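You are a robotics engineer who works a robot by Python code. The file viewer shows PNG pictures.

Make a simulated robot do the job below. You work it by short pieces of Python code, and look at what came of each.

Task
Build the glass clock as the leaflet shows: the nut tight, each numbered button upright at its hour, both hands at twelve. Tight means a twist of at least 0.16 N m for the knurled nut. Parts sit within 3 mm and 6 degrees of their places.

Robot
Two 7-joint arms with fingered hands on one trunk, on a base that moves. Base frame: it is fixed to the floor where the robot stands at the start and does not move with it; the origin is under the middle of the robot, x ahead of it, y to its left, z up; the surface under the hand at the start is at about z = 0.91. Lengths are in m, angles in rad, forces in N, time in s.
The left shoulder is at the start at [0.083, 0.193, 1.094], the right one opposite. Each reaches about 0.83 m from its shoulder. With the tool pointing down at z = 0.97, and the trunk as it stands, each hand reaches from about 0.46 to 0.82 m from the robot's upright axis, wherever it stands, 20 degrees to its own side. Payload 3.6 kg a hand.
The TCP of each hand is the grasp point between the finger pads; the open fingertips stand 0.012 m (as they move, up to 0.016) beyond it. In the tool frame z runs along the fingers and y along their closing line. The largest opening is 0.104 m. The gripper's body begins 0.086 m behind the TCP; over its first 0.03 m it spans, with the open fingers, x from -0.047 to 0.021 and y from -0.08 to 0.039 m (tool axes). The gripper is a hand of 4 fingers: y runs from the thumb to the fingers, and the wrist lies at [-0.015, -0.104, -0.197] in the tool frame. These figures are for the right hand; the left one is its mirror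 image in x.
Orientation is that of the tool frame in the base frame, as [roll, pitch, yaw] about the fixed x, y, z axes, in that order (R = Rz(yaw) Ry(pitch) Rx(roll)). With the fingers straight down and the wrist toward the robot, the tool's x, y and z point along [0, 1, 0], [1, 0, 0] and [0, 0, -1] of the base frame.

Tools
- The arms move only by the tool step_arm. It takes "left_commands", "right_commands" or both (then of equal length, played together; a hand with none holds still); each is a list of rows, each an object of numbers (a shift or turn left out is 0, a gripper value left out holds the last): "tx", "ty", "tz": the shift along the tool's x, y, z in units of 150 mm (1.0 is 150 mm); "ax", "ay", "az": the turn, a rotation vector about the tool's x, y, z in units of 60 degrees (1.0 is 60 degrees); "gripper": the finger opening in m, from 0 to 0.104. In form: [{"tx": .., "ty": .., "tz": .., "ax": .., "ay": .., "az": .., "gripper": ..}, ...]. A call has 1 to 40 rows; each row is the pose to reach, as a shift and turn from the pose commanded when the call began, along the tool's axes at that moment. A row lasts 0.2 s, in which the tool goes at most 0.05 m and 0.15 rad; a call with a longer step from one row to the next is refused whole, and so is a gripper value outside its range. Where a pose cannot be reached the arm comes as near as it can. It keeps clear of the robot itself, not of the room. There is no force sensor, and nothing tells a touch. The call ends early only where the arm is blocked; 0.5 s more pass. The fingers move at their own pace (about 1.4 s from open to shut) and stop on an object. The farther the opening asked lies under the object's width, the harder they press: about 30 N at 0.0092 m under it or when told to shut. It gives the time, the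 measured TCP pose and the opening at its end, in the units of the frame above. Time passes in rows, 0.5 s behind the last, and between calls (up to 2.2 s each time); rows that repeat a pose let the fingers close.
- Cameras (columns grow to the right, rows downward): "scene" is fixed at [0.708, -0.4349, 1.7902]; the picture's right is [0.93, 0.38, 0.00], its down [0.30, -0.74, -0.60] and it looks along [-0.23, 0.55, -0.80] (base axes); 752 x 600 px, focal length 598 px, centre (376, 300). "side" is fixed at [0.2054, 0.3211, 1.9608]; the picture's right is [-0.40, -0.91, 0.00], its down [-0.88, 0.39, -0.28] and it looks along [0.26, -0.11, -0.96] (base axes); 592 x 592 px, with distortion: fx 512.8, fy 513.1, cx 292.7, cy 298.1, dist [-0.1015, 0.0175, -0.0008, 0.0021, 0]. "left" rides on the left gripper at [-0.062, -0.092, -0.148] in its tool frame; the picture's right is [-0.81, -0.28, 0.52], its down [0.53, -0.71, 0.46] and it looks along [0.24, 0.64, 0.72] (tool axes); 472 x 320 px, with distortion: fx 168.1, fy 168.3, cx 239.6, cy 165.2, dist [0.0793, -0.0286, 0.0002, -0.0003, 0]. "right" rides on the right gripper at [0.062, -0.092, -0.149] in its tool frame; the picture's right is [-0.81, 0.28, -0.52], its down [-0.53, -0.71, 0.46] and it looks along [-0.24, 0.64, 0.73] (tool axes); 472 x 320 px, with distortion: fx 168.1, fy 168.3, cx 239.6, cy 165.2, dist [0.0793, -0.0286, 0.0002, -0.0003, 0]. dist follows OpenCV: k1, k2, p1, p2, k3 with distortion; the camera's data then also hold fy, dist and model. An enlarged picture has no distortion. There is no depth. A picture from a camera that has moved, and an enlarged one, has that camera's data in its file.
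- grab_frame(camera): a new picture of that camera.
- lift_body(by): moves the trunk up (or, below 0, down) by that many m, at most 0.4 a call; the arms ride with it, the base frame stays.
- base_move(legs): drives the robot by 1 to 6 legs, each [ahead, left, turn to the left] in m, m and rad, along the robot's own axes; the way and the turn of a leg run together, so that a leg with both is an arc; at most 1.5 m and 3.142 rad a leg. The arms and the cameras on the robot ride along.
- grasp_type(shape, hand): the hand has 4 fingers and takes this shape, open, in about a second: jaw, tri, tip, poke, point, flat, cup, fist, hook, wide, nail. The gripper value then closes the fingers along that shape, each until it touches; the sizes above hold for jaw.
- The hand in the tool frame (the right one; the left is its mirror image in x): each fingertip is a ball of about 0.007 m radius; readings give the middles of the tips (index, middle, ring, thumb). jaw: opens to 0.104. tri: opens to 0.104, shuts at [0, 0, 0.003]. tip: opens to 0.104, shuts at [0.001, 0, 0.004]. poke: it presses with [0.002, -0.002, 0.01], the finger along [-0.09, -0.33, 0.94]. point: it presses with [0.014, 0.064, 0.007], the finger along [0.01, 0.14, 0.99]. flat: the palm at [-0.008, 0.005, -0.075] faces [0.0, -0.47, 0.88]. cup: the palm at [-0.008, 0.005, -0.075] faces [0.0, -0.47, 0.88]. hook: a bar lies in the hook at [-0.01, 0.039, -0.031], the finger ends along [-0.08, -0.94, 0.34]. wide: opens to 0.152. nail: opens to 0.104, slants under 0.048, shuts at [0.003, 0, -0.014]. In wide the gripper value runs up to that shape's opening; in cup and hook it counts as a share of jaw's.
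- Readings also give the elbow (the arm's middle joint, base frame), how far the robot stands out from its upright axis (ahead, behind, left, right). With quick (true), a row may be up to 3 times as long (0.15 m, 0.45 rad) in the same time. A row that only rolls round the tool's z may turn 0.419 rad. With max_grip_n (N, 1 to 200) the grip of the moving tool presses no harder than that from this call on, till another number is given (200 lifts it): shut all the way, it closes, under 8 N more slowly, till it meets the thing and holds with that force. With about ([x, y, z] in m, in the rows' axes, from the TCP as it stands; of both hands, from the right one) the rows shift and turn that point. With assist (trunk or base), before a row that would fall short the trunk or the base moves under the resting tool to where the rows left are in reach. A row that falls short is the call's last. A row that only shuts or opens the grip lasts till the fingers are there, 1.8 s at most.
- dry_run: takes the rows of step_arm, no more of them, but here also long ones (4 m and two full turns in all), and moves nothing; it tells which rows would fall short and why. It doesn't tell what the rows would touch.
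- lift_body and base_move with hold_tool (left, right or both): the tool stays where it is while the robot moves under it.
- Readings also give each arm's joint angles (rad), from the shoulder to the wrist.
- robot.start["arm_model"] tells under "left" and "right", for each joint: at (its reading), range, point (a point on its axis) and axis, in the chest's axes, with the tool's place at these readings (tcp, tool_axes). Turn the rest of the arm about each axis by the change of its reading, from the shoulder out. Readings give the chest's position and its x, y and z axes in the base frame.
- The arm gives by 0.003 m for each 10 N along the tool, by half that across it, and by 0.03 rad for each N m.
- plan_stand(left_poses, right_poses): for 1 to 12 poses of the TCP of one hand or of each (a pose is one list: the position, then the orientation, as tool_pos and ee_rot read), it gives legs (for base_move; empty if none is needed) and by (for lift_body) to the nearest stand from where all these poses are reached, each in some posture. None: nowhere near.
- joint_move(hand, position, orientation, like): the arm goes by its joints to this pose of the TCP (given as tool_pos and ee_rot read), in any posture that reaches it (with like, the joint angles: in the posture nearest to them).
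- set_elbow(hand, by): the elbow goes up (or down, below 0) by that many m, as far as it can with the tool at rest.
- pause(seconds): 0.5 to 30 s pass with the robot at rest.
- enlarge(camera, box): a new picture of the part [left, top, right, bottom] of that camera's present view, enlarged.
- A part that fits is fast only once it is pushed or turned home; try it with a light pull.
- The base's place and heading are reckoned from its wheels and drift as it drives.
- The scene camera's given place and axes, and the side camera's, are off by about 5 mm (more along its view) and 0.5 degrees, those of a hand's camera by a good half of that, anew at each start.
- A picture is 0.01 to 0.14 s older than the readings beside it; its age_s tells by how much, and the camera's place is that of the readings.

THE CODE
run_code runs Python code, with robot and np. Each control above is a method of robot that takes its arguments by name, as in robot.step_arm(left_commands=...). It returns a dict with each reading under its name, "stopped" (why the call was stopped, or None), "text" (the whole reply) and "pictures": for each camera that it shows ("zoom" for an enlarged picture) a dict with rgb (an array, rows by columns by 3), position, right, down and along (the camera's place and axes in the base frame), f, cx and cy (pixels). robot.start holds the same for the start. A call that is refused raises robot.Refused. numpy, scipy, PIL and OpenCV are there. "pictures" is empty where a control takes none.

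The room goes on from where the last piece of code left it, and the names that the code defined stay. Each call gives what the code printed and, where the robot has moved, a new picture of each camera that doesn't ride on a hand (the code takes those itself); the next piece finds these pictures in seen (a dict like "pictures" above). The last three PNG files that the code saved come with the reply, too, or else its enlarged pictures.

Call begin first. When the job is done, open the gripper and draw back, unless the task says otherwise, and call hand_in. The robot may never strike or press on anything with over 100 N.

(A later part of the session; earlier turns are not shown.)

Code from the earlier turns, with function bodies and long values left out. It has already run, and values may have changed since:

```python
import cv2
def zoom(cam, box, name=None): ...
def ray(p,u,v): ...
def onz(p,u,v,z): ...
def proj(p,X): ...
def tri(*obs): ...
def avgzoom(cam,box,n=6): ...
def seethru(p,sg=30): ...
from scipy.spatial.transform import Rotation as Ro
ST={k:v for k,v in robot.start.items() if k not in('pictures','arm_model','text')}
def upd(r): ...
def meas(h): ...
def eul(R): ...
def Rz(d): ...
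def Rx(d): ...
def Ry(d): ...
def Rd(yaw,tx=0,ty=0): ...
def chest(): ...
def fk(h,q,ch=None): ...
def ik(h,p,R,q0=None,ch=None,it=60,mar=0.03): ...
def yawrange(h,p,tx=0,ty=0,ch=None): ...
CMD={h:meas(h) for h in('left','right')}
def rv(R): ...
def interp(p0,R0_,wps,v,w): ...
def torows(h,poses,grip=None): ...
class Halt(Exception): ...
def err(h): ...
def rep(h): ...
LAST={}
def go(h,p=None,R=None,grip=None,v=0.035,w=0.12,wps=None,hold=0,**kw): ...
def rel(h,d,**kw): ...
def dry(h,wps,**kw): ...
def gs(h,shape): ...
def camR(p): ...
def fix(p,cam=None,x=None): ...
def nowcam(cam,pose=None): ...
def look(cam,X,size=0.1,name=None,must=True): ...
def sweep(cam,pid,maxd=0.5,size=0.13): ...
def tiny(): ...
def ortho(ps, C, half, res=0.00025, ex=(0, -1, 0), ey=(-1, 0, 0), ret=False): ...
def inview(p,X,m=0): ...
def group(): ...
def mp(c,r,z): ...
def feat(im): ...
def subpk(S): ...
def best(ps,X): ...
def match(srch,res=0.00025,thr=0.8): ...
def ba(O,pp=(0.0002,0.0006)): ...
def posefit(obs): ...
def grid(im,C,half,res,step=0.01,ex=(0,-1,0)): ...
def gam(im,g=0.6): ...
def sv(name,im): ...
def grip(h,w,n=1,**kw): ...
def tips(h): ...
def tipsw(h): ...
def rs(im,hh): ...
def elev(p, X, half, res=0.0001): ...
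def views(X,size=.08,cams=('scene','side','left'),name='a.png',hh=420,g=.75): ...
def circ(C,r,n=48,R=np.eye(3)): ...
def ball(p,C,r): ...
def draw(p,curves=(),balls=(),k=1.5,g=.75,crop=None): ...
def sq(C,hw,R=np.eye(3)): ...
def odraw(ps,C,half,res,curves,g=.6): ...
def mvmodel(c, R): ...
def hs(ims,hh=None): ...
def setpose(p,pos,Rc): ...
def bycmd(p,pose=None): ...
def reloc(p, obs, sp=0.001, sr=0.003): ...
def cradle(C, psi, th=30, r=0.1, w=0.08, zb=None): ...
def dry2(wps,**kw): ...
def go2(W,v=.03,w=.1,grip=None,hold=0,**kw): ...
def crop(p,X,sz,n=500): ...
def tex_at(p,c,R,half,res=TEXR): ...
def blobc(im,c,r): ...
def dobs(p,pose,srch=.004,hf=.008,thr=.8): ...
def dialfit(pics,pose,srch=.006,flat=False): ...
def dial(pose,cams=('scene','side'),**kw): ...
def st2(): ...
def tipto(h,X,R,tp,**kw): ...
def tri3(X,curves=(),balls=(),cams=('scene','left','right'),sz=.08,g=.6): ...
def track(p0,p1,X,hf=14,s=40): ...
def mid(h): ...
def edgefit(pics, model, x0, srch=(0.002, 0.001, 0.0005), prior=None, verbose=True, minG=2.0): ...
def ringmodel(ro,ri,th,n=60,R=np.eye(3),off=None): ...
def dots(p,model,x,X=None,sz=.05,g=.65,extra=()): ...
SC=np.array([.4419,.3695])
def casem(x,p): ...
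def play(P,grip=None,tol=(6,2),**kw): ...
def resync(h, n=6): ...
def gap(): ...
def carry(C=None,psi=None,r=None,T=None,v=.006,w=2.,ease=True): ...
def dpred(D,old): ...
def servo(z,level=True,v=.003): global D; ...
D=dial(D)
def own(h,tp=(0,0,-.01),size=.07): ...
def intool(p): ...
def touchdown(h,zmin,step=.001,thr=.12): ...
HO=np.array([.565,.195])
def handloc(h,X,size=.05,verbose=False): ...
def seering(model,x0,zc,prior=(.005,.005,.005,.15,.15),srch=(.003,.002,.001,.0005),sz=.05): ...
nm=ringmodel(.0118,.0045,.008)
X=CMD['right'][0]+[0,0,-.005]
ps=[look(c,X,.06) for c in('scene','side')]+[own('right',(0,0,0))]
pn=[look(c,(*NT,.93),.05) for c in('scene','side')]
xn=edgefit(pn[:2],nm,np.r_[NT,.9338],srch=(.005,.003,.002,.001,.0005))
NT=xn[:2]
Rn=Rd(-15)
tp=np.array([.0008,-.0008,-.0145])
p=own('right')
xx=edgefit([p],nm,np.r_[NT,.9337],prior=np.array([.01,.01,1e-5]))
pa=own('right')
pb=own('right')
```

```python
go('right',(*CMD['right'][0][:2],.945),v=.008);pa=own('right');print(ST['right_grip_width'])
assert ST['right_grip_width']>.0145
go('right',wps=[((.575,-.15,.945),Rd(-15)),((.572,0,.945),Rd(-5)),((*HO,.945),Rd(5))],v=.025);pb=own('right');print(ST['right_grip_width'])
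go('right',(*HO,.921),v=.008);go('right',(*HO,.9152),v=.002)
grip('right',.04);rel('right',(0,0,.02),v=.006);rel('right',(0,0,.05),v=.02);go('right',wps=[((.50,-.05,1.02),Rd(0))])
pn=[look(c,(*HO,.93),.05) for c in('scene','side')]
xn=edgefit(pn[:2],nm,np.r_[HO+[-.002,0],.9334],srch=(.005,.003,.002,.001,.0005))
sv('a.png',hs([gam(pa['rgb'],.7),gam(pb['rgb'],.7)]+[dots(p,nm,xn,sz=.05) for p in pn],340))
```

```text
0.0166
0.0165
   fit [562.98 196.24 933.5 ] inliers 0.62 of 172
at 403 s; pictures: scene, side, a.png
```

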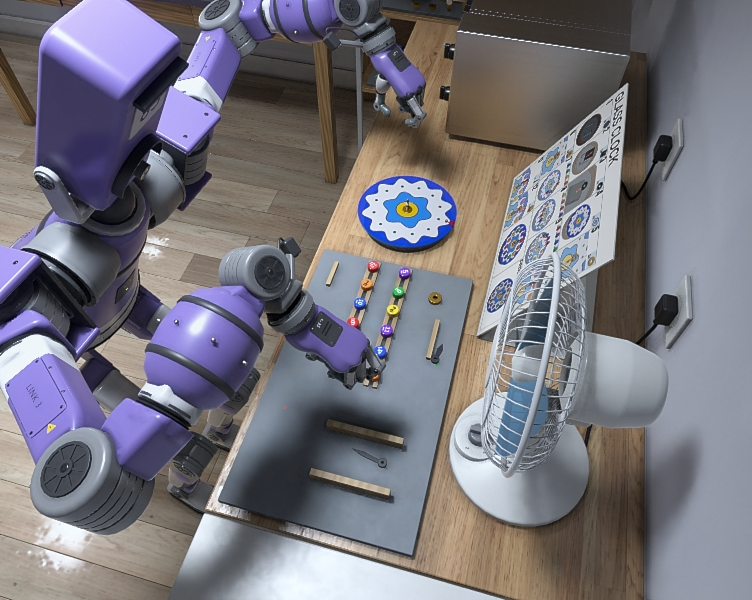

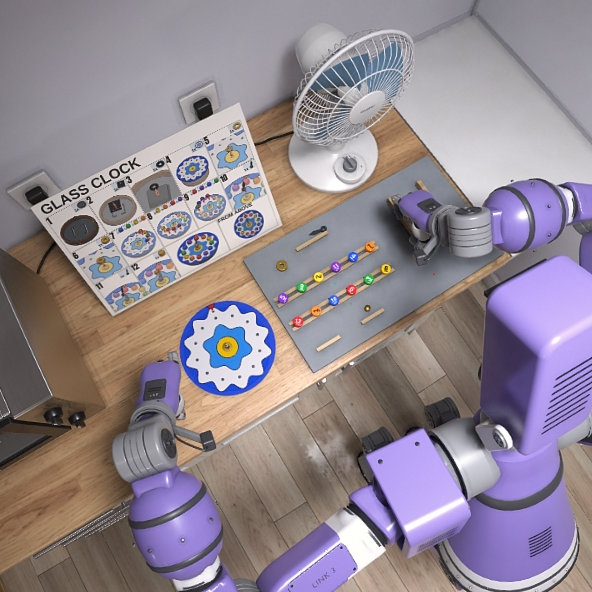

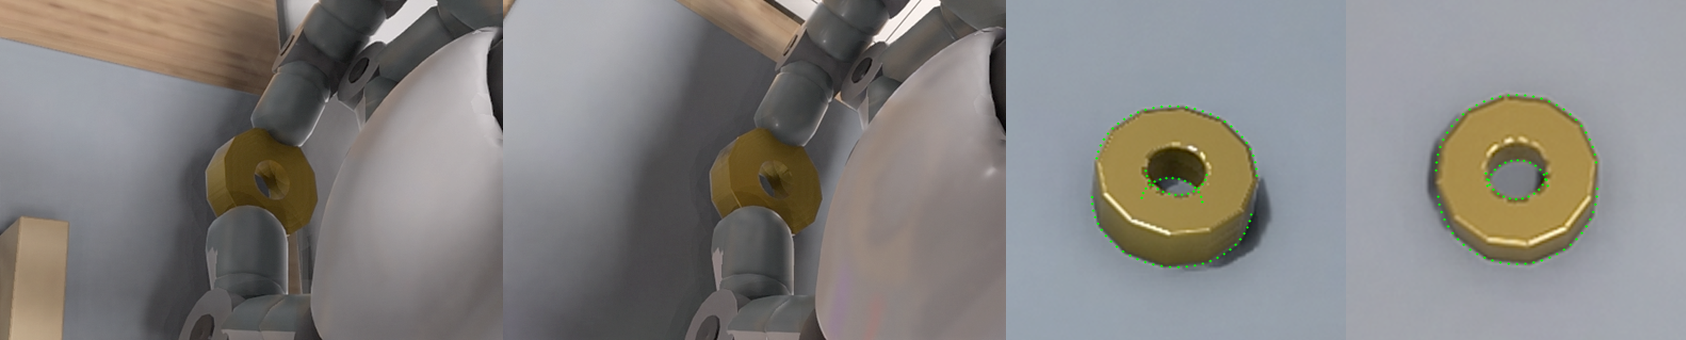

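```python
go('right',(.44,-.25,1.05),Rd(10))
Pq=np.array([.50,.17,1.05]);xd=Pq-nowcam('scene')['position'];xd/=np.linalg.norm(xd);yd=np.cross([0,0,-1.],xd);yd/=np.linalg.norm(yd);Rq=np.array([xd,yd,np.cross(xd,yd)]).T;print(Rq)
print(dry('left',[(Pq,Rq)]).split('\n')[0]);go('left',Pq,Rq);rep('left')
def profile(h,half=(.04,.03),c=(0,0,-.01),res=.0001):
    p0,R=CMD[h];X=p0+R@np.array(c);p=look('scene',X,.08);im=gam(ortho(p,X,half,res,ex=R[:,1],ey=R[:,2]),.7);ny,nx=im.shape[0]//2,im.shape[1]//2
    for z in range(-35,21,5):
        v=int(round(ny+(z/1000-c[2])/res));cv2.line(im,(0,v),(12,v),(255,255,0),1);cv2.line(im,(nx-6,v),(nx+6,v),(255,255,0),1);cv2.putText(im,str(z),(14,v+4),0,.4,(255,255,0),1)
    for y in range(-35,36,5):
        u=int(round(nx+y/1000/res));cv2.line(im,(u,2*ny-12),(u,2*ny),(255,255,0),1);cv2.putText(im,str(y),(u-10,2*ny-16),0,.4,(255,255,0),1)
    for t in tips(h)[[0,3]]: cv2.circle(im,(int(nx+t[1]/res),int(ny+(t[2]-c[2])/res)),3,(255,0,0),-1)
    print((tips(h)[[0,3]]*1000).round(1).tolist(),ST[h+'_grip_width']);return im
ims=[]
grip('left',.02,max_grip_n=8);ims.append(profile('left'));grip('left',.009);ims.append(profile('left'))
gs('left','tip');grip('left',.022,n=2);ims.append(profile('left'));grip('left',.012,n=2);ims.append(profile('left'))
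sv('a.png',np.vstack([np.hstack(ims[:2]),np.hstack(ims[2:])]))
```

```text
[[-0.2141  0.9444  0.2497]
 [ 0.6146  0.3289 -0.717 ]
 [-0.7592  0.     -0.6508]]
every row is in reach
left at [0.5004 0.171  1.0496] err mm [ 0.4  1.  -0.4] deg [-0.27  0.09 -0.08] w 0.035 q [ 1.58  1.37 -0.79  2.33  1.15 -0.92  1.69] chest z 1.1274
[[-3.0, 17.2, -12.8], [-1.6, -17.6, -14.8]] 0.0195
[[-2.9, 10.9, -14.1], [-2.7, -12.6, -15.1]] 0.0096
[[-0.4, 16.8, 4.2], [-0.3, -18.9, 3.2]] 0.0237
[[-1.0, 12.2, 3.9], [-0.4, -13.5, 3.1]] 0.0105
at 415 s; pictures: scene, side, a.png
```

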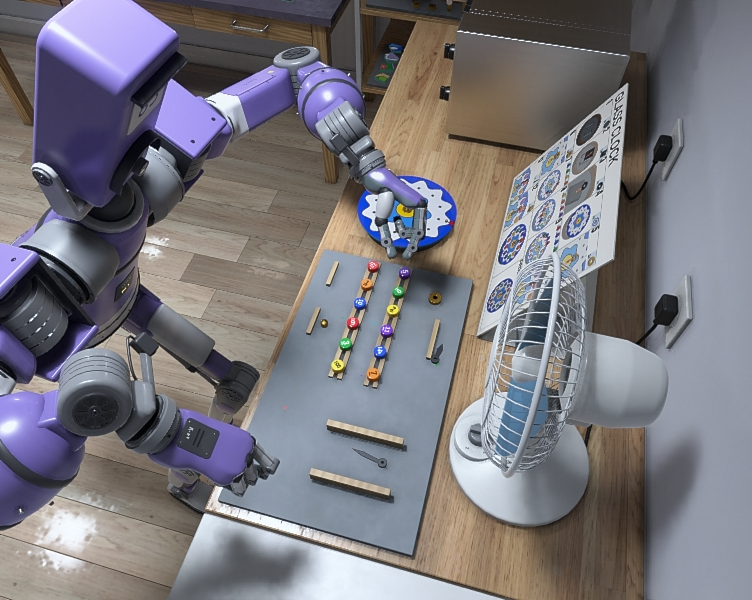

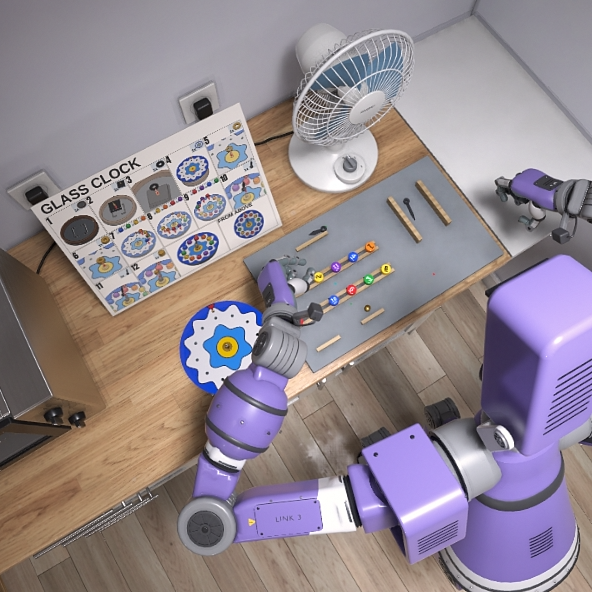

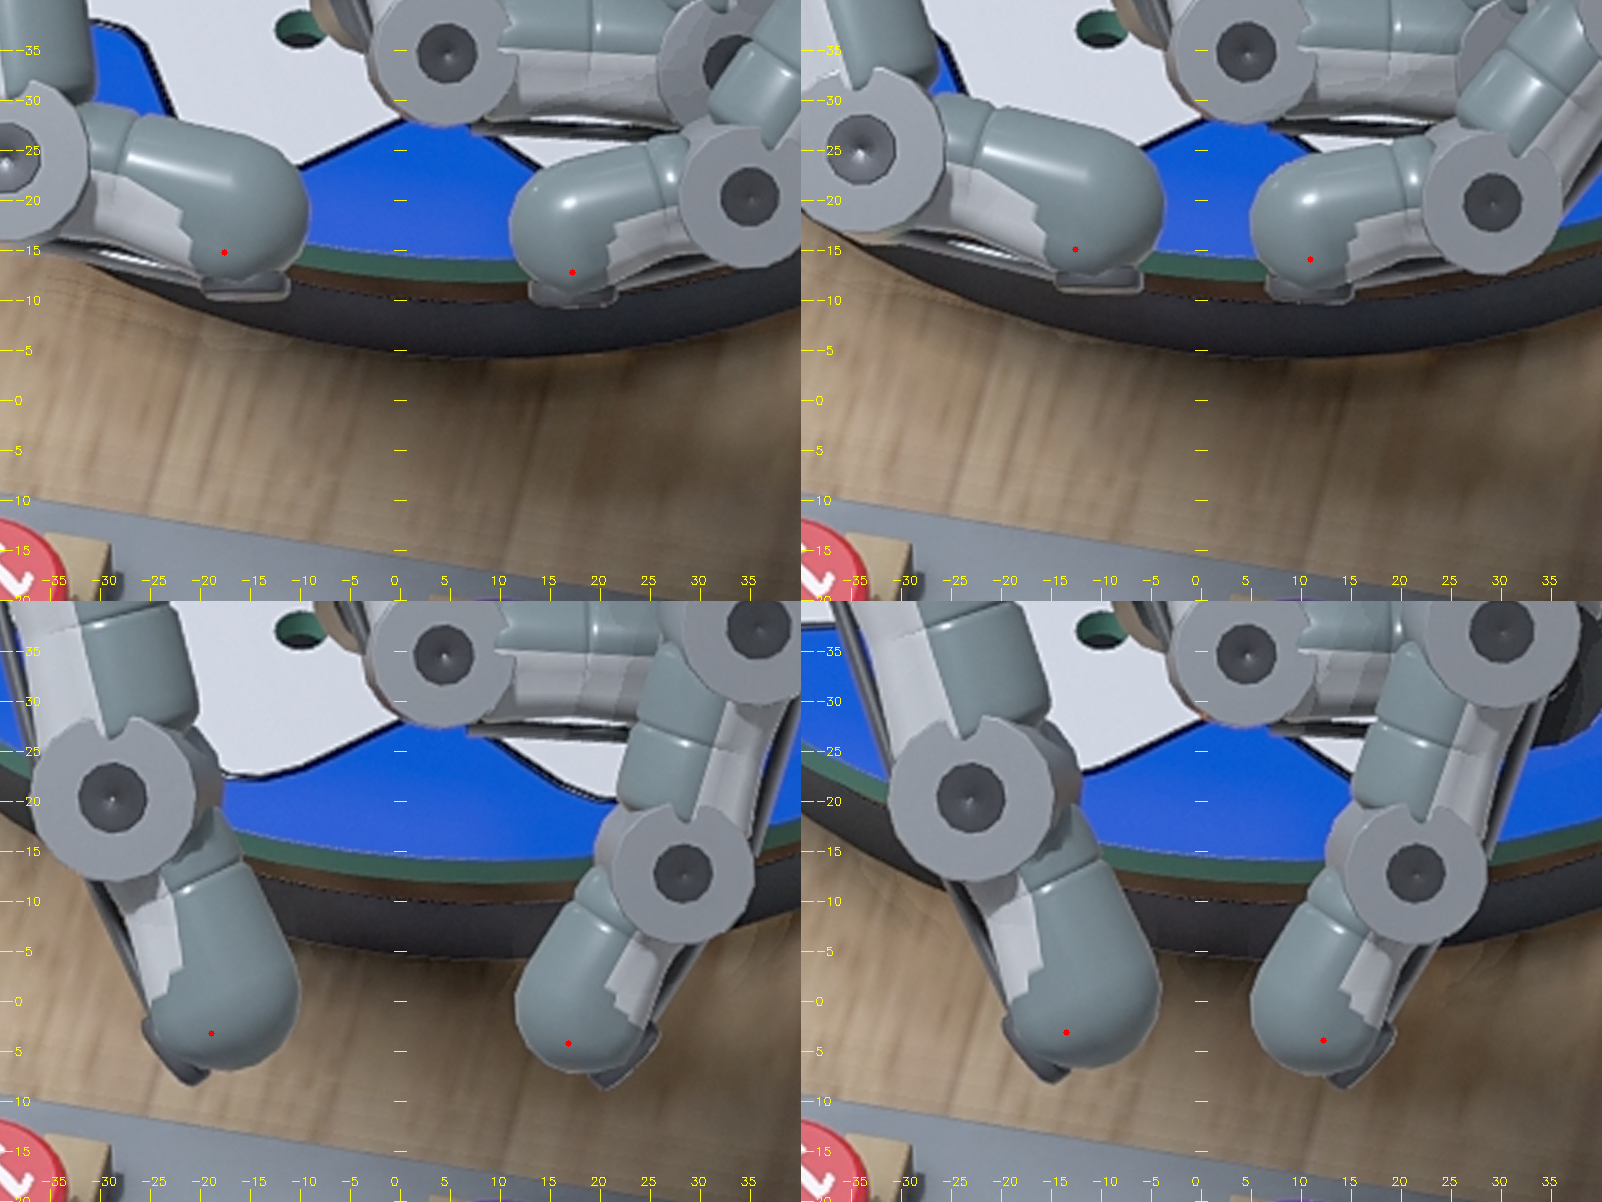

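```python
gs('left','tri');grip('left',.02,n=2);i1=profile('left');print(tips('left'))
gs('left','nail');grip('left',.036,max_grip_n=6);grip('left',.036)
NT=xn[:2];Rn=Rd(0);tp=np.array([-.002,-.0008,-.0145])
tipto('left',(.54,.2,1.01),Rn,tp);tipto('left',(NT[0],NT[1]-.001,.96),Rn,tp,v=.02);tipto('left',(NT[0],NT[1]-.001,.934),Rn,tp,v=.006)
p=own('left');xx=edgefit([p],nm,np.r_[NT,.9335],prior=np.array([.01,.01,1e-5]));t_=CMD['left'][1].T@(xx-CMD['left'][0]);print(t_*1000)
rel('left',Rn@np.array([t_[0]+.0022,t_[1]+.001,0]))
go('left',(*CMD['left'][0][:2],.9145),v=.002);grip('left',0,max_grip_n=6,n=3);rep('left');print(tips('left')[[0,3]])
pa=own('left');rel('left',(0,0,.008),v=.004);upd(robot.pause(seconds=1.5));pb=own('left');print(tips('left')[[0,3]],ST['left_grip_width'])
sv('a.png',hs([i1,gam(pa['rgb'],.7),gam(pb['rgb'],.7)],400))
```

```text
[[-8.8, 15.8, 4.4], [-0.4, -18.0, 2.8]] 0.0192
[[-0.0088  0.0158  0.0044]
 [ 0.0097  0.0172  0.0039]
 [ 0.0244 -0.0074 -0.0555]
 [-0.0004 -0.018   0.0028]]
   fit [562.75 195.6  933.5 ] inliers 0.62 of 77
[ -1.6371  -1.0305 -13.9998]
left at [0.565  0.1997 0.9164] err mm [1.3 1.9 1.9] deg [-0.   -0.03 -0.05] w 0.0192 q [ 1.75  0.94 -1.11  1.97  0.9  -1.41  0.94] chest z 1.1255
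[[-0.0029  0.016  -0.0122]
 [-0.0022 -0.019  -0.0147]]
[[-0.0033  0.0165 -0.0146]
 [-0.0037 -0.017  -0.0155]] 0.0175
at 432 s; pictures: scene, side, a.png
```

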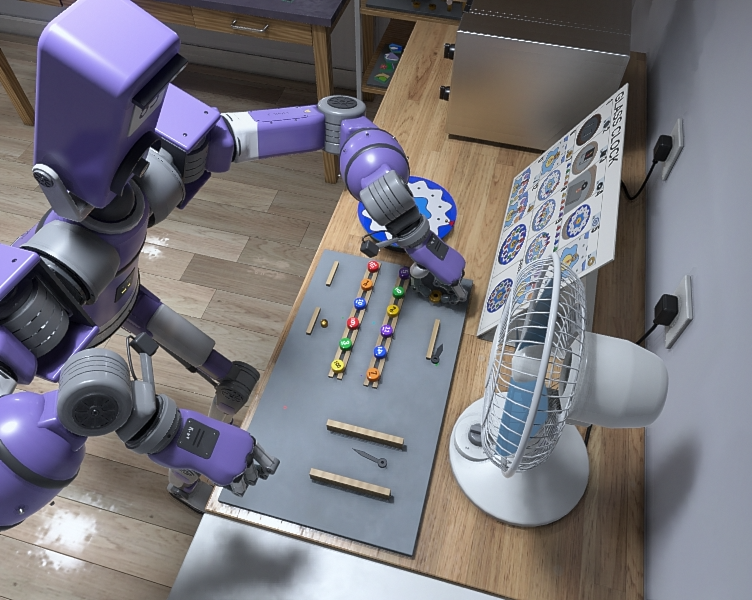

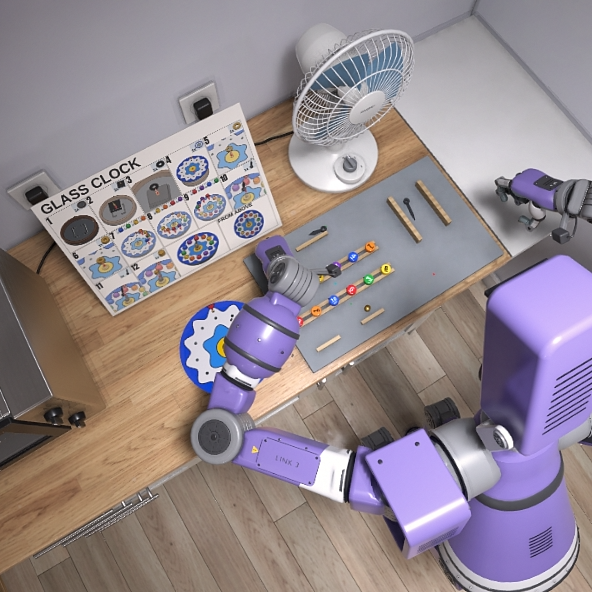

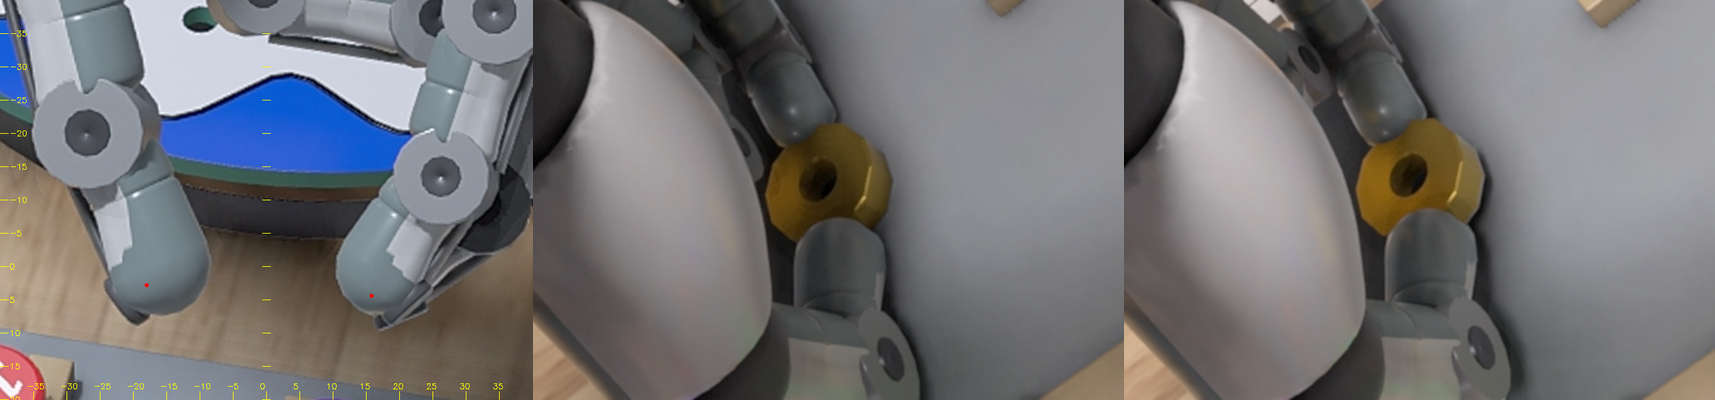

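```python
wp=np.array([-.0022,-.001,-.019])
go('left',wps=[(np.r_[CMD['left'][0][:2],.985],Rn),(np.r_[SC,1.004]-Rn@wp,Rn)],v=.02);tipto('left',(SC[0],SC[1]-.001,.990),Rn,wp,v=.006);print(ST['left_grip_width'])
def nutmodel(ro=.01175,th=.008):
    t=np.linspace(0,2*np.pi,72,endpoint=False)
    def m(x,p):
        Rr=Ro.from_rotvec([x[3],x[4],0]).as_matrix();ph=x[5] if len(x)>5 else None
        if ph is None: rr=np.full(72,ro*.985);an=t;ta=t
        else:
            an=t+ph+np.pi/72;loc=((t+np.pi/72)%(np.pi/6))-np.pi/12;rr=.01205*np.cos(np.pi/12)/np.cos(loc);ta=an-loc
        e=np.stack([np.cos(an),np.sin(an),0*t],1)@Rr.T;T=np.stack([-np.sin(ta),np.cos(ta),0*t],1)@Rr.T
        key=id(p)
        if key not in m.c: m.c[key]=(e@(p['position']-x[:3])>0)[:,None]
        near=m.c[key];up=Rr[:,2]
        return np.vstack([x[:3]+rr[:,None]*e-near*th*up,(x[:3]+.0046*e)[::3]]),np.vstack([T,T[::3]])
    m.c={};return m
nm2=nutmodel()
x,im=seering(nm2,np.r_[SC,.990,0,0],.982);sv('a.png',im)
```

```text
0.0169
   loc 22 [ 1.1   0.71 -0.26] [ 0.09  0.28 -0.02] 0.22
   fit [442.63 369.01 988.95  26.1   14.42] inliers 0.49 of 168
at 436 s; pictures: scene, side, a.png
```

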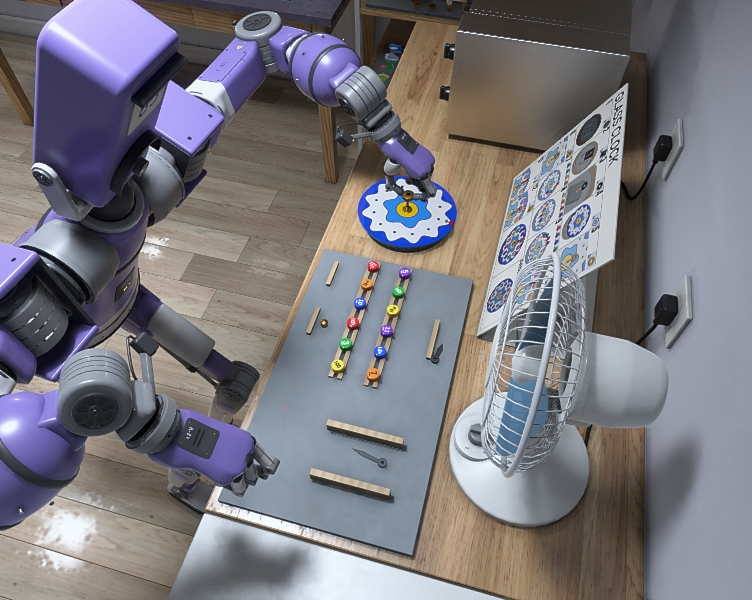

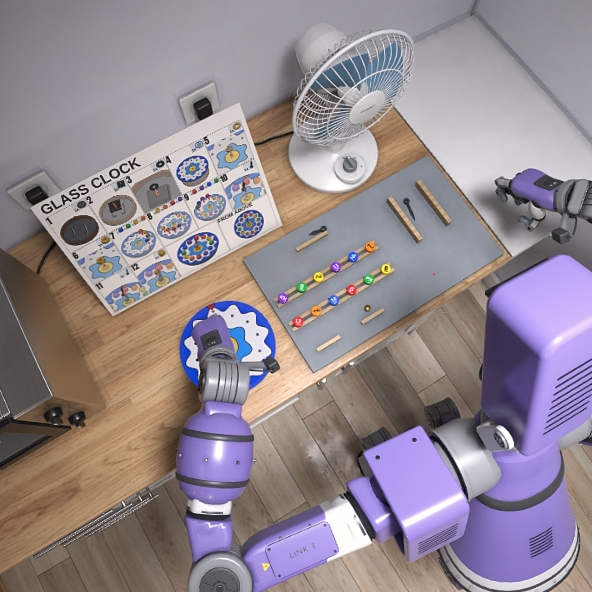

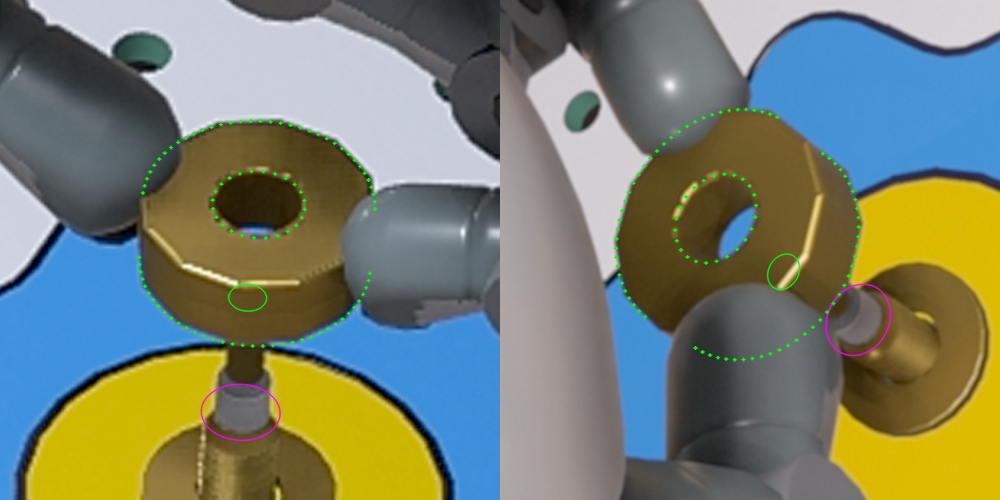

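```python
rel('left',(*(SC-x[:2]),0),v=.002);rel('left',(0,0,-.0205),v=.003)
x,im1=seering(nm2,np.r_[SC,x[2]-.0205,x[3:]],.966,srch=(.0015,.001,.0005));print(CMD['left'][0])
assert np.linalg.norm(x[:2]-SC)<.0012
rel('left',(*(SC-x[:2]),0),v=.002)
for i in range(3):
    rel('left',(0,0,-.0015),v=.001)
    zp=x[2];x,im2=seering(nm2,np.r_[SC,x[2]-.001,x[3:]],.964,srch=(.0015,.001,.0005));print(CMD['left'][0],ST['left_grip_width'])
    if zp-x[2]<.0006: break
sv('a.png',np.vstack([im1,im2]))
```

```text
loc 19 [ 0.39  0.77 -0.85] [0.06 0.32 0.03] 0.23
   fit [441.2  369.63 967.88  25.4   31.59] inliers 0.50 of 171
[0.4422 0.3712 0.9505]
   loc 19 [ 0.67  1.21 -0.68] [0.06 0.3  0.02] 0.24
   fit [442.25 369.94 966.72  19.41  60.53] inliers 0.46 of 164
[0.4429 0.3711 0.949 ] 0.0169
   loc 19 [ 0.64  1.21 -0.29] [0.06 0.3  0.02] 0.24
   fit [442.23 370.03 965.95  -5.38  93.65] inliers 0.41 of 155
[0.4429 0.3711 0.9475] 0.0169
   loc 19 [ 0.67  1.25 -0.5 ] [0.08 0.29 0.02] 0.25
   fit [442.21 370.   964.12   5.91  60.44] inliers 0.42 of 153
[0.4429 0.3711 0.946 ] 0.0169
at 441 s; pictures: scene, side, a.png
```

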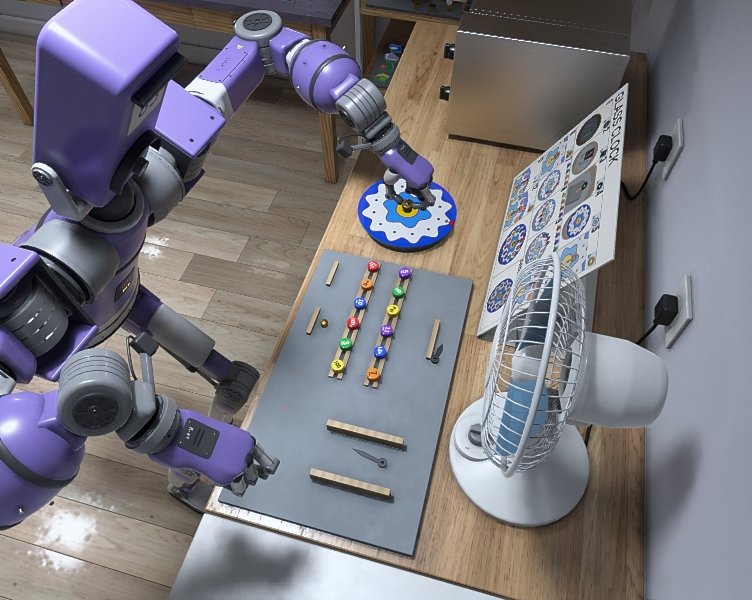

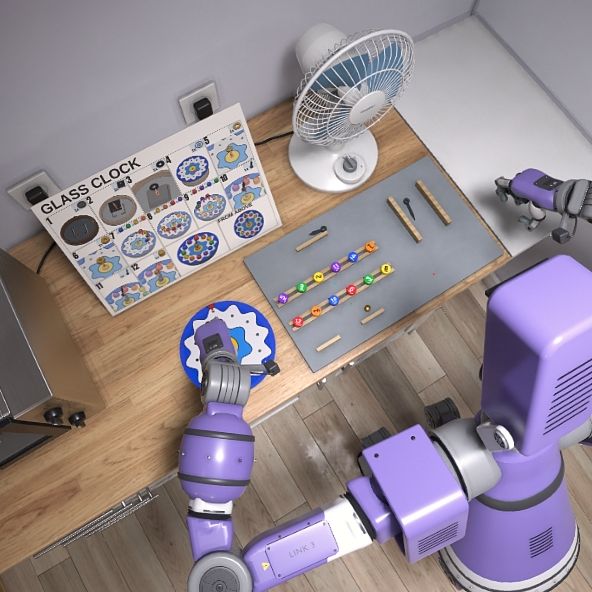

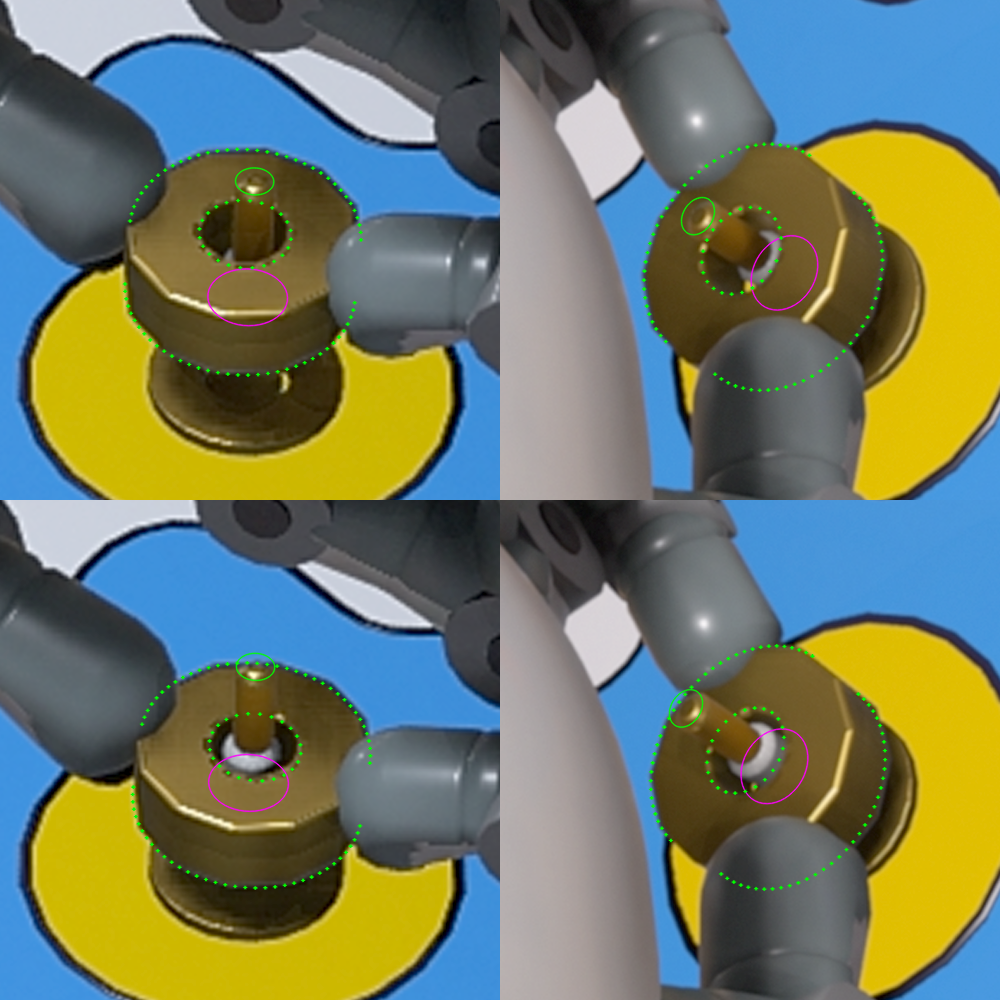

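```python
rel('left',(-.0003,-.0004,0),v=.002)
for i in range(6):
    rel('left',(0,0,-.001),v=.001)
    zp=x[2];x,im2=seering(nm2,np.r_[SC,x[2]-.0007,x[3:]],.962,srch=(.0012,.0008,.0005));print(CMD['left'][0],ST['left_grip_width'],LAST['ps'][1]['corr'][2].round(4))
    if x[2]-(CMD['left'][0][2]+.0181)>.0009: break
sv('a.png',im2)
def rotpose(yaw,z,wp): R=Rd(yaw);return np.r_[SC[0],SC[1]-.001,z]-R@wp,R
for y in(60,45,-100,-120,-140): print(y,dry('left',[rotpose(y/2,.96,wp),rotpose(y,.96,wp)]).split('\n')[0][:150])
```

```text
loc 20 [ 1.    1.64 -0.55] [0.07 0.31 0.01] 0.21
   fit [441.71 369.41 962.39  23.09   5.19] inliers 0.45 of 155
[0.4426 0.3707 0.945 ] 0.016 -0.0005
   loc 21 [ 1.04  1.7  -0.64] [0.08 0.31 0.02] 0.21
   fit [441.64 369.34 961.68  52.87 -28.84] inliers 0.42 of 152
[0.4426 0.3707 0.944 ] 0.016 -0.0006
   loc 21 [ 0.57  1.53 -0.59] [0.08 0.28 0.04] 0.2
   fit [441.65 369.47 960.21  28.48  17.35] inliers 0.46 of 154
[0.4426 0.3707 0.943 ] 0.0161 -0.0006
   loc 21 [ 0.54  1.41 -0.56] [ 0.07  0.3  -0.  ] 0.2
   fit [441.54 369.27 959.59 -14.29 -18.32] inliers 0.49 of 145
[0.4426 0.3707 0.942 ] 0.016 -0.0006
   loc 21 [0.52 1.33 0.37] [0.09 0.34 0.03] 0.23
   fit [441.53 369.2  959.56  -8.63 -22.7 ] inliers 0.51 of 142
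[0.4426 0.3707 0.941 ] 0.016 0.0004
   loc 21 [0.55 1.26 1.29] [0.06 0.27 0.04] 0.25
   fit [441.57 369.24 959.45  -8.13 -14.16] inliers 0.51 of 144
[0.4426 0.3707 0.94  ] 0.0164 0.0013
60 every row is in reach
45 every row is in reach
-100 every row is in reach
-120 every row is in reach
-140 every row is in reach
at 444 s; pictures: scene, side, a.png
```

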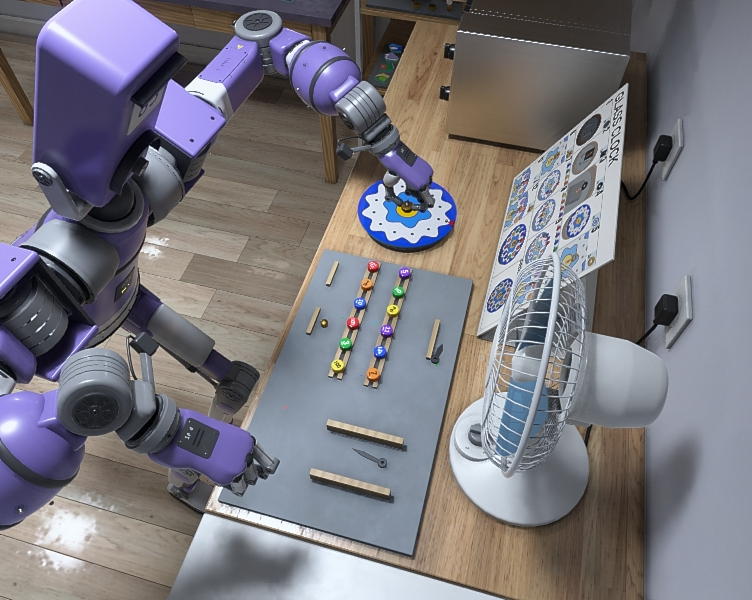

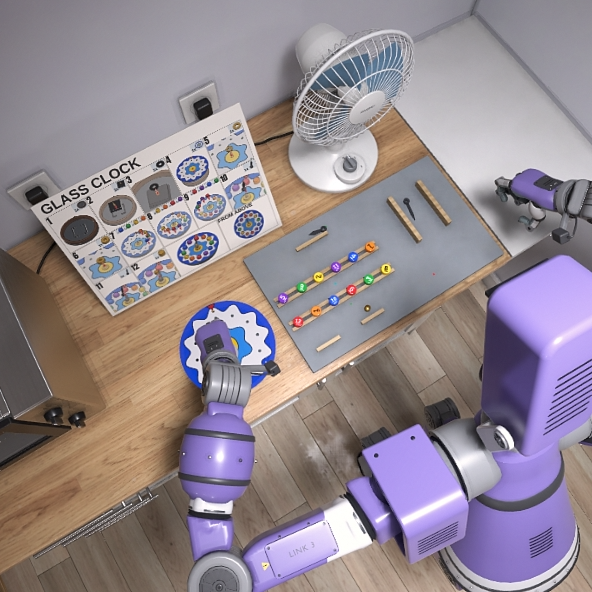

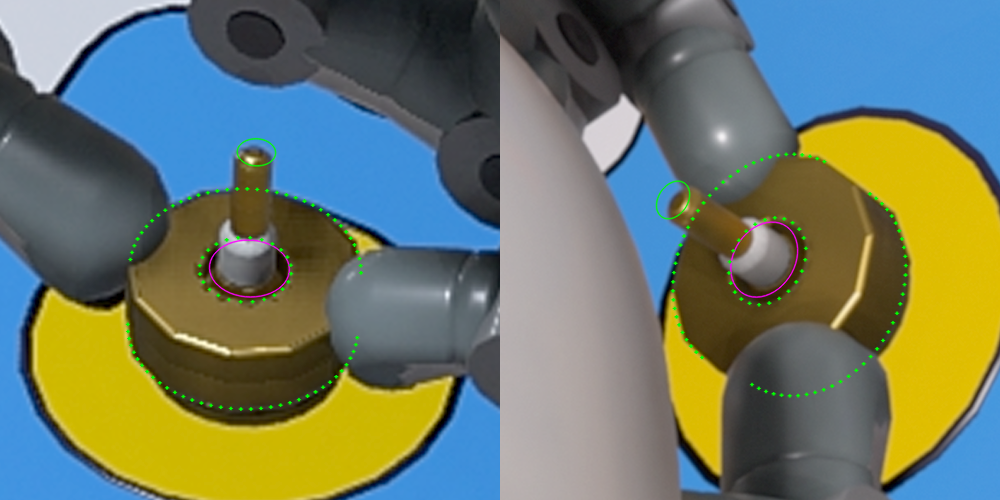

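```python
OFS=np.array([.0005,.0012,0])   # true minus commanded, left hand at the clock
def yawof(R): return np.degrees(np.arctan2(R[1,1],R[0,1]))
def turn(h,dy,dz=0,w=7,c=None,**kw):
    p0,R0_=CMD[h];c=np.r_[SC,0]-OFS if c is None else c;n=int(np.ceil(abs(dy)/w));P=[]
    for i in range(1,n+1):
        Rr=Rz(dy*i/n);P.append((c+Rr@(p0-c)+[0,0,dz*i/n],Rr@R0_))
    return play({h:P},**kw)
rel('left',(0,0,.0008),v=.001)
def nutsee(z0,show=True):
    X=np.array([*SC,.958]);ps=[look('scene',X,.05),handloc('left',X,.05,True)]
    if yawof(CMD['left'][1])<-30: ps=[look('side',X,.05),ps[1]]
    x=edgefit(ps,nutmodel(),np.r_[SC,z0,0,0],srch=(.0012,.0008,.0005),prior=np.array([.0002,.0002,.003,.005,.005]))
    return x,hs([draw(p,crop=(X,.05)) for p in ps])
ims=[]
for k in range(2):
    turn('left',-55,-.0002);x,im=nutsee(x[2]);ims.append(im);rep('left')
D=dial(D);sv('a.png',np.vstack(ims))
```

```text
loc 21 [0.19 0.73 0.17] [-0.04 -0.11  0.16] 0.21
   fit [441.39 369.39 959.06  -1.99 -24.18] inliers 0.47 of 133
left at [0.445  0.3706 0.9421] err mm [1.  1.9 1.5] deg [-0.13 -0.37  0.18] w 0.0168 q [ 1.6   1.57 -0.98  1.81  2.03 -1.16 -0.8 ] chest z 1.1266
   few landmarks 0
   fit [440.77 369.44 959.58   1.04 -95.44] inliers 0.53 of 62
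left at [0.4447 0.3678 0.9412] err mm [1.5 1.4 0.8] deg [-0.16 -0.18  0.4 ] w 0.0169 q [ 1.78  1.22 -1.03  1.42  2.08 -1.83 -1.61] chest z 1.1275
dial [441.7 369.5 947.4] rpy [-0.11  0.1  -0.5 ] n [('scene', 21), ('side', 23)] res 0.043000000000000003
at 448 s; pictures: scene, side, a.png
```

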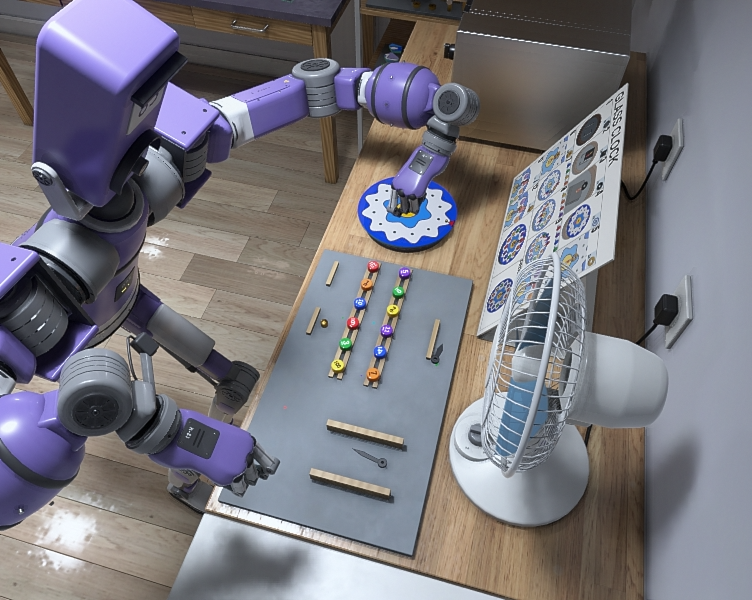

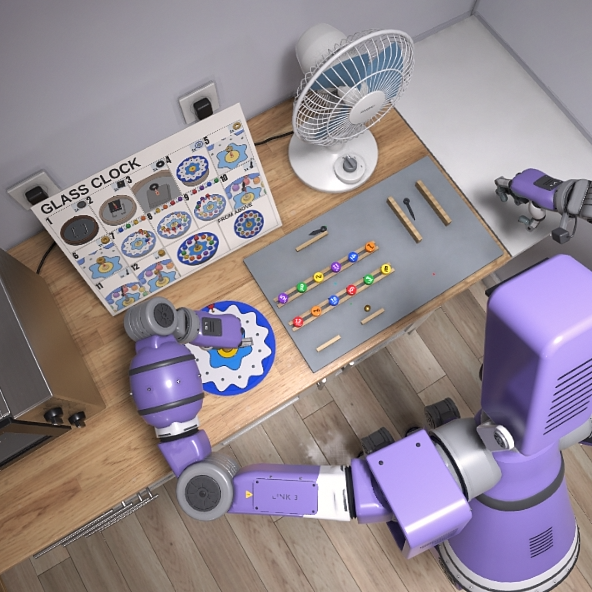

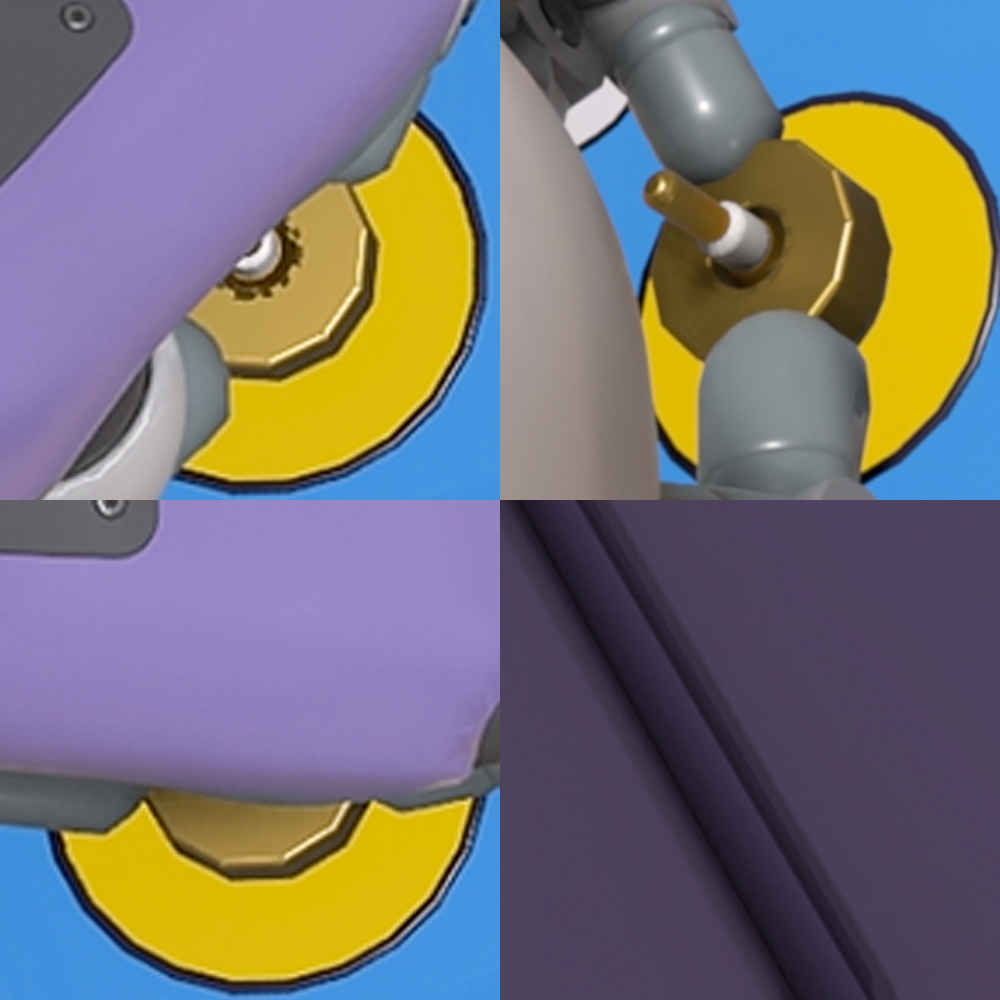

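```python
def nutmodel2(th=.008):
    t=np.linspace(0,2*np.pi,72,endpoint=False)+np.pi/72;loc=(t%(np.pi/6))-np.pi/12;rr=.0121*np.cos(np.pi/12)/np.cos(loc)
    def m(x,p):
        an=t+x[3];ta=an-loc;e=np.stack([np.cos(an),np.sin(an),0*t],1);T=np.stack([-np.sin(ta),np.cos(ta),0*t],1)
        if id(p) not in m.c: m.c[id(p)]=(e@(p['position']-x[:3])>0)[:,None]
        return x[:3]+rr[:,None]*e-m.c[id(p)]*np.array([0,0,th]),T
    m.c={};return m
def nutpose(ps,z0):
    bst=None
    for ph in np.radians([0,7.5,15,22.5]):
        m=nutmodel2();x=edgefit(ps,m,np.r_[SC,z0,ph],srch=(.001,.0005,.0004),prior=np.array([.0005,.0005,.003,.2]),verbose=False)
        if bst is None or LAST['inl']>bst[0]: bst=(LAST['inl'],x,m)
    i,x,m=bst;print('   nut',(x[:3]*1000).round(2),'phase',round(np.degrees(x[3])%30,1),'inl %.2f'%i);return x,m
def nutlook(z0,cams=('scene',)):
    X=np.array([*SC,.955]);ps=[look(c,X,.05) for c in cams]+[handloc('left',X,.05)]
    x,m=nutpose(ps,z0);return x,hs([dots(p,m,x,X,.04) for p in ps])
grip('left',.036);turn('left',110,.001,w=8)
x,im1=nutlook(.9592)
wp=np.array([-.0022,-.001,-.019])
def nutgrip(yaw,ztop,F=8):
    R=Rd(yaw);go('left',np.r_[SC,ztop]-OFS-R@wp,R,v=.004,w=.14);grip('left',0,max_grip_n=F,n=2)
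turn('left',55,w=8);nutgrip(55,x[2]-.0005);turn('left',-125,-.0004);rep('left');grip('left',.036);turn('left',70,.001,w=8)
x,im2=nutlook(x[2]-.0004);D=dial(D);sv('a.png',np.vstack([im1,im2]))
```

```text
nut [441.56 369.35 958.86] phase 26.5 inl 0.47
left at [0.4438 0.369  0.9386] err mm [-0.   0.9 -0.4] deg [-0.1  -0.16 -0.06] w 0.0166 q [ 1.61  1.47 -0.94  1.68  2.09 -1.35 -1.05] chest z 1.125
   nut [441.65 369.58 958.71] phase 3.5 inl 0.47
dial [441.6 369.6 947.4] rpy [-0.09  0.07 -0.42] n [('scene', 19), ('side', 22)] res 0.051000000000000004
at 464 s; pictures: scene, side, a.png
```

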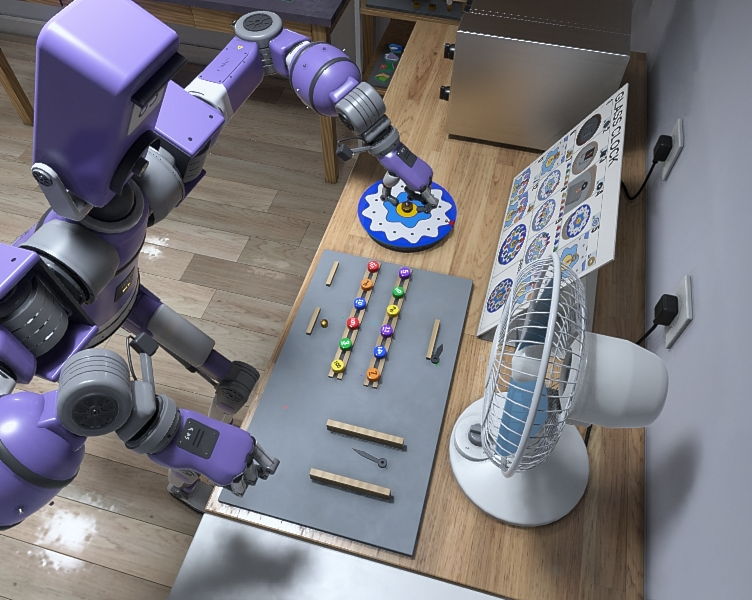

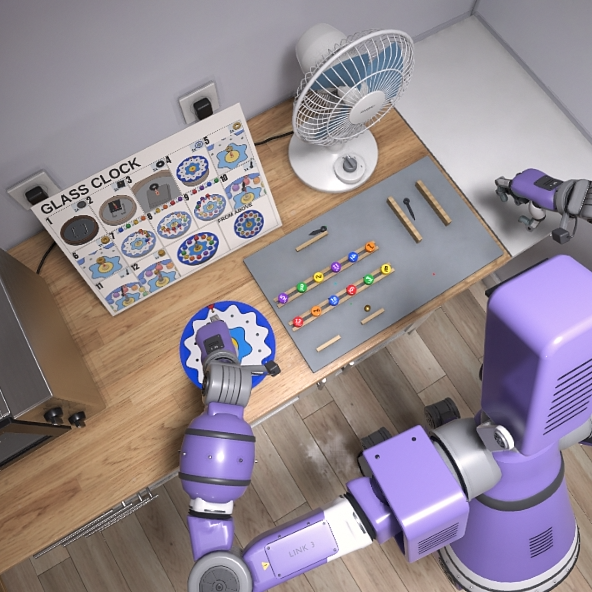

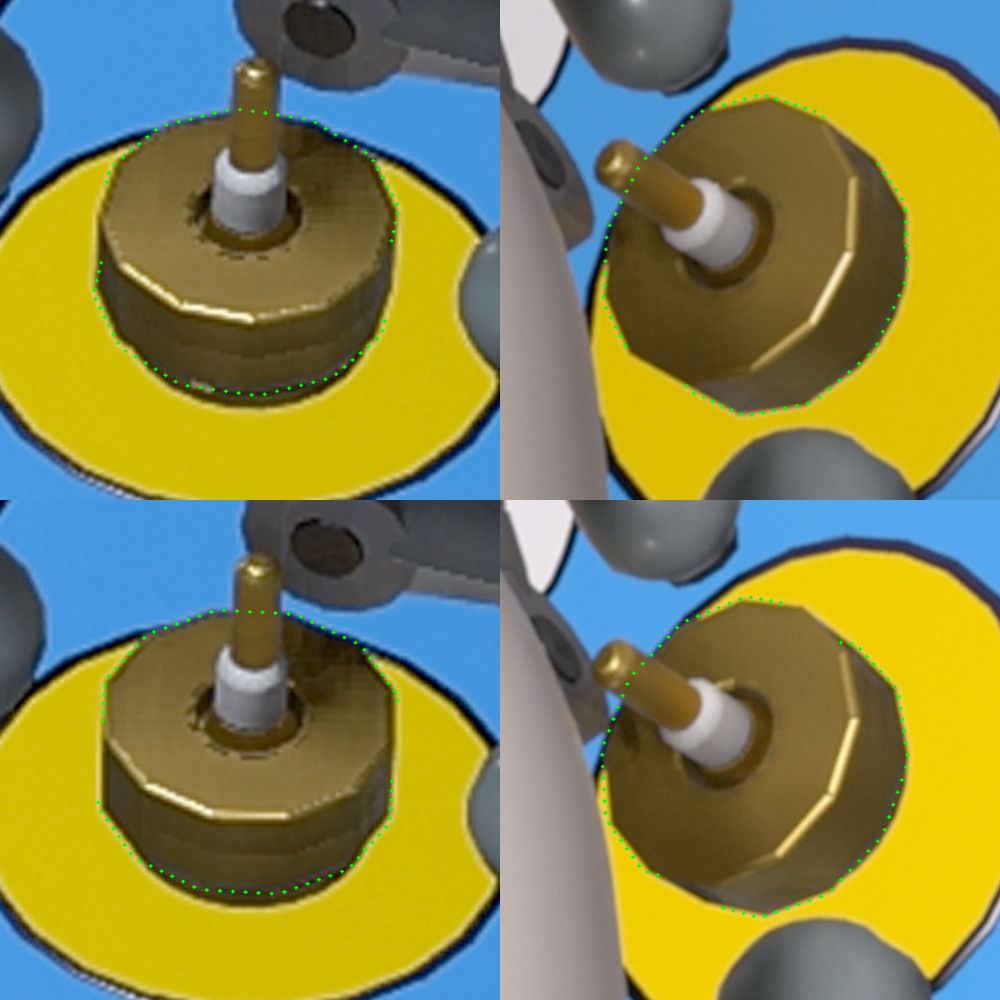

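```python
def dialq():
    global D
    D=dialfit([look(c,D[0],.2) for c in('scene','side')],D,srch=.005)
def stroke(y0=55,y1=-70,F=8):
    global x,SC
    turn('left',y0-yawof(CMD['left'][1]),w=8);nutgrip(y0,x[2]-.0005,F);turn('left',y1-y0,-.0003);w_=ST['left_grip_width'];grip('left',.036);turn('left',-y1,.0008,w=8)
    dialq();x,im=nutlook(x[2]-.0003);return im
SC=np.array([.4417,.3695])
ims=[]
for k in range(3):
    ims.append(stroke())
    if abs(np.degrees(eul(D[1])[2])+.45)>1: break
sv('a.png',ims[-1])
```

```text
dial [441.6 369.5 947.4] rpy [-0.09  0.07 -0.43] n [('scene', 20), ('side', 22)] res 0.054000000000000006
   nut [441.68 369.47 958.36] phase 0.5 inl 0.44
dial [441.6 369.4 947.4] rpy [-0.09  0.07 -0.31] n [('scene', 20), ('side', 22)] res 0.048
   nut [441.56 369.39 958.1 ] phase 22.5 inl 0.54
dial [441.6 369.4 947.4] rpy [-0.09  0.07 -0.31] n [('scene', 20), ('side', 23)] res 0.049
   nut [441.55 369.27 957.97] phase 7.7 inl 0.47
at 499 s; pictures: scene, side, a.png
```

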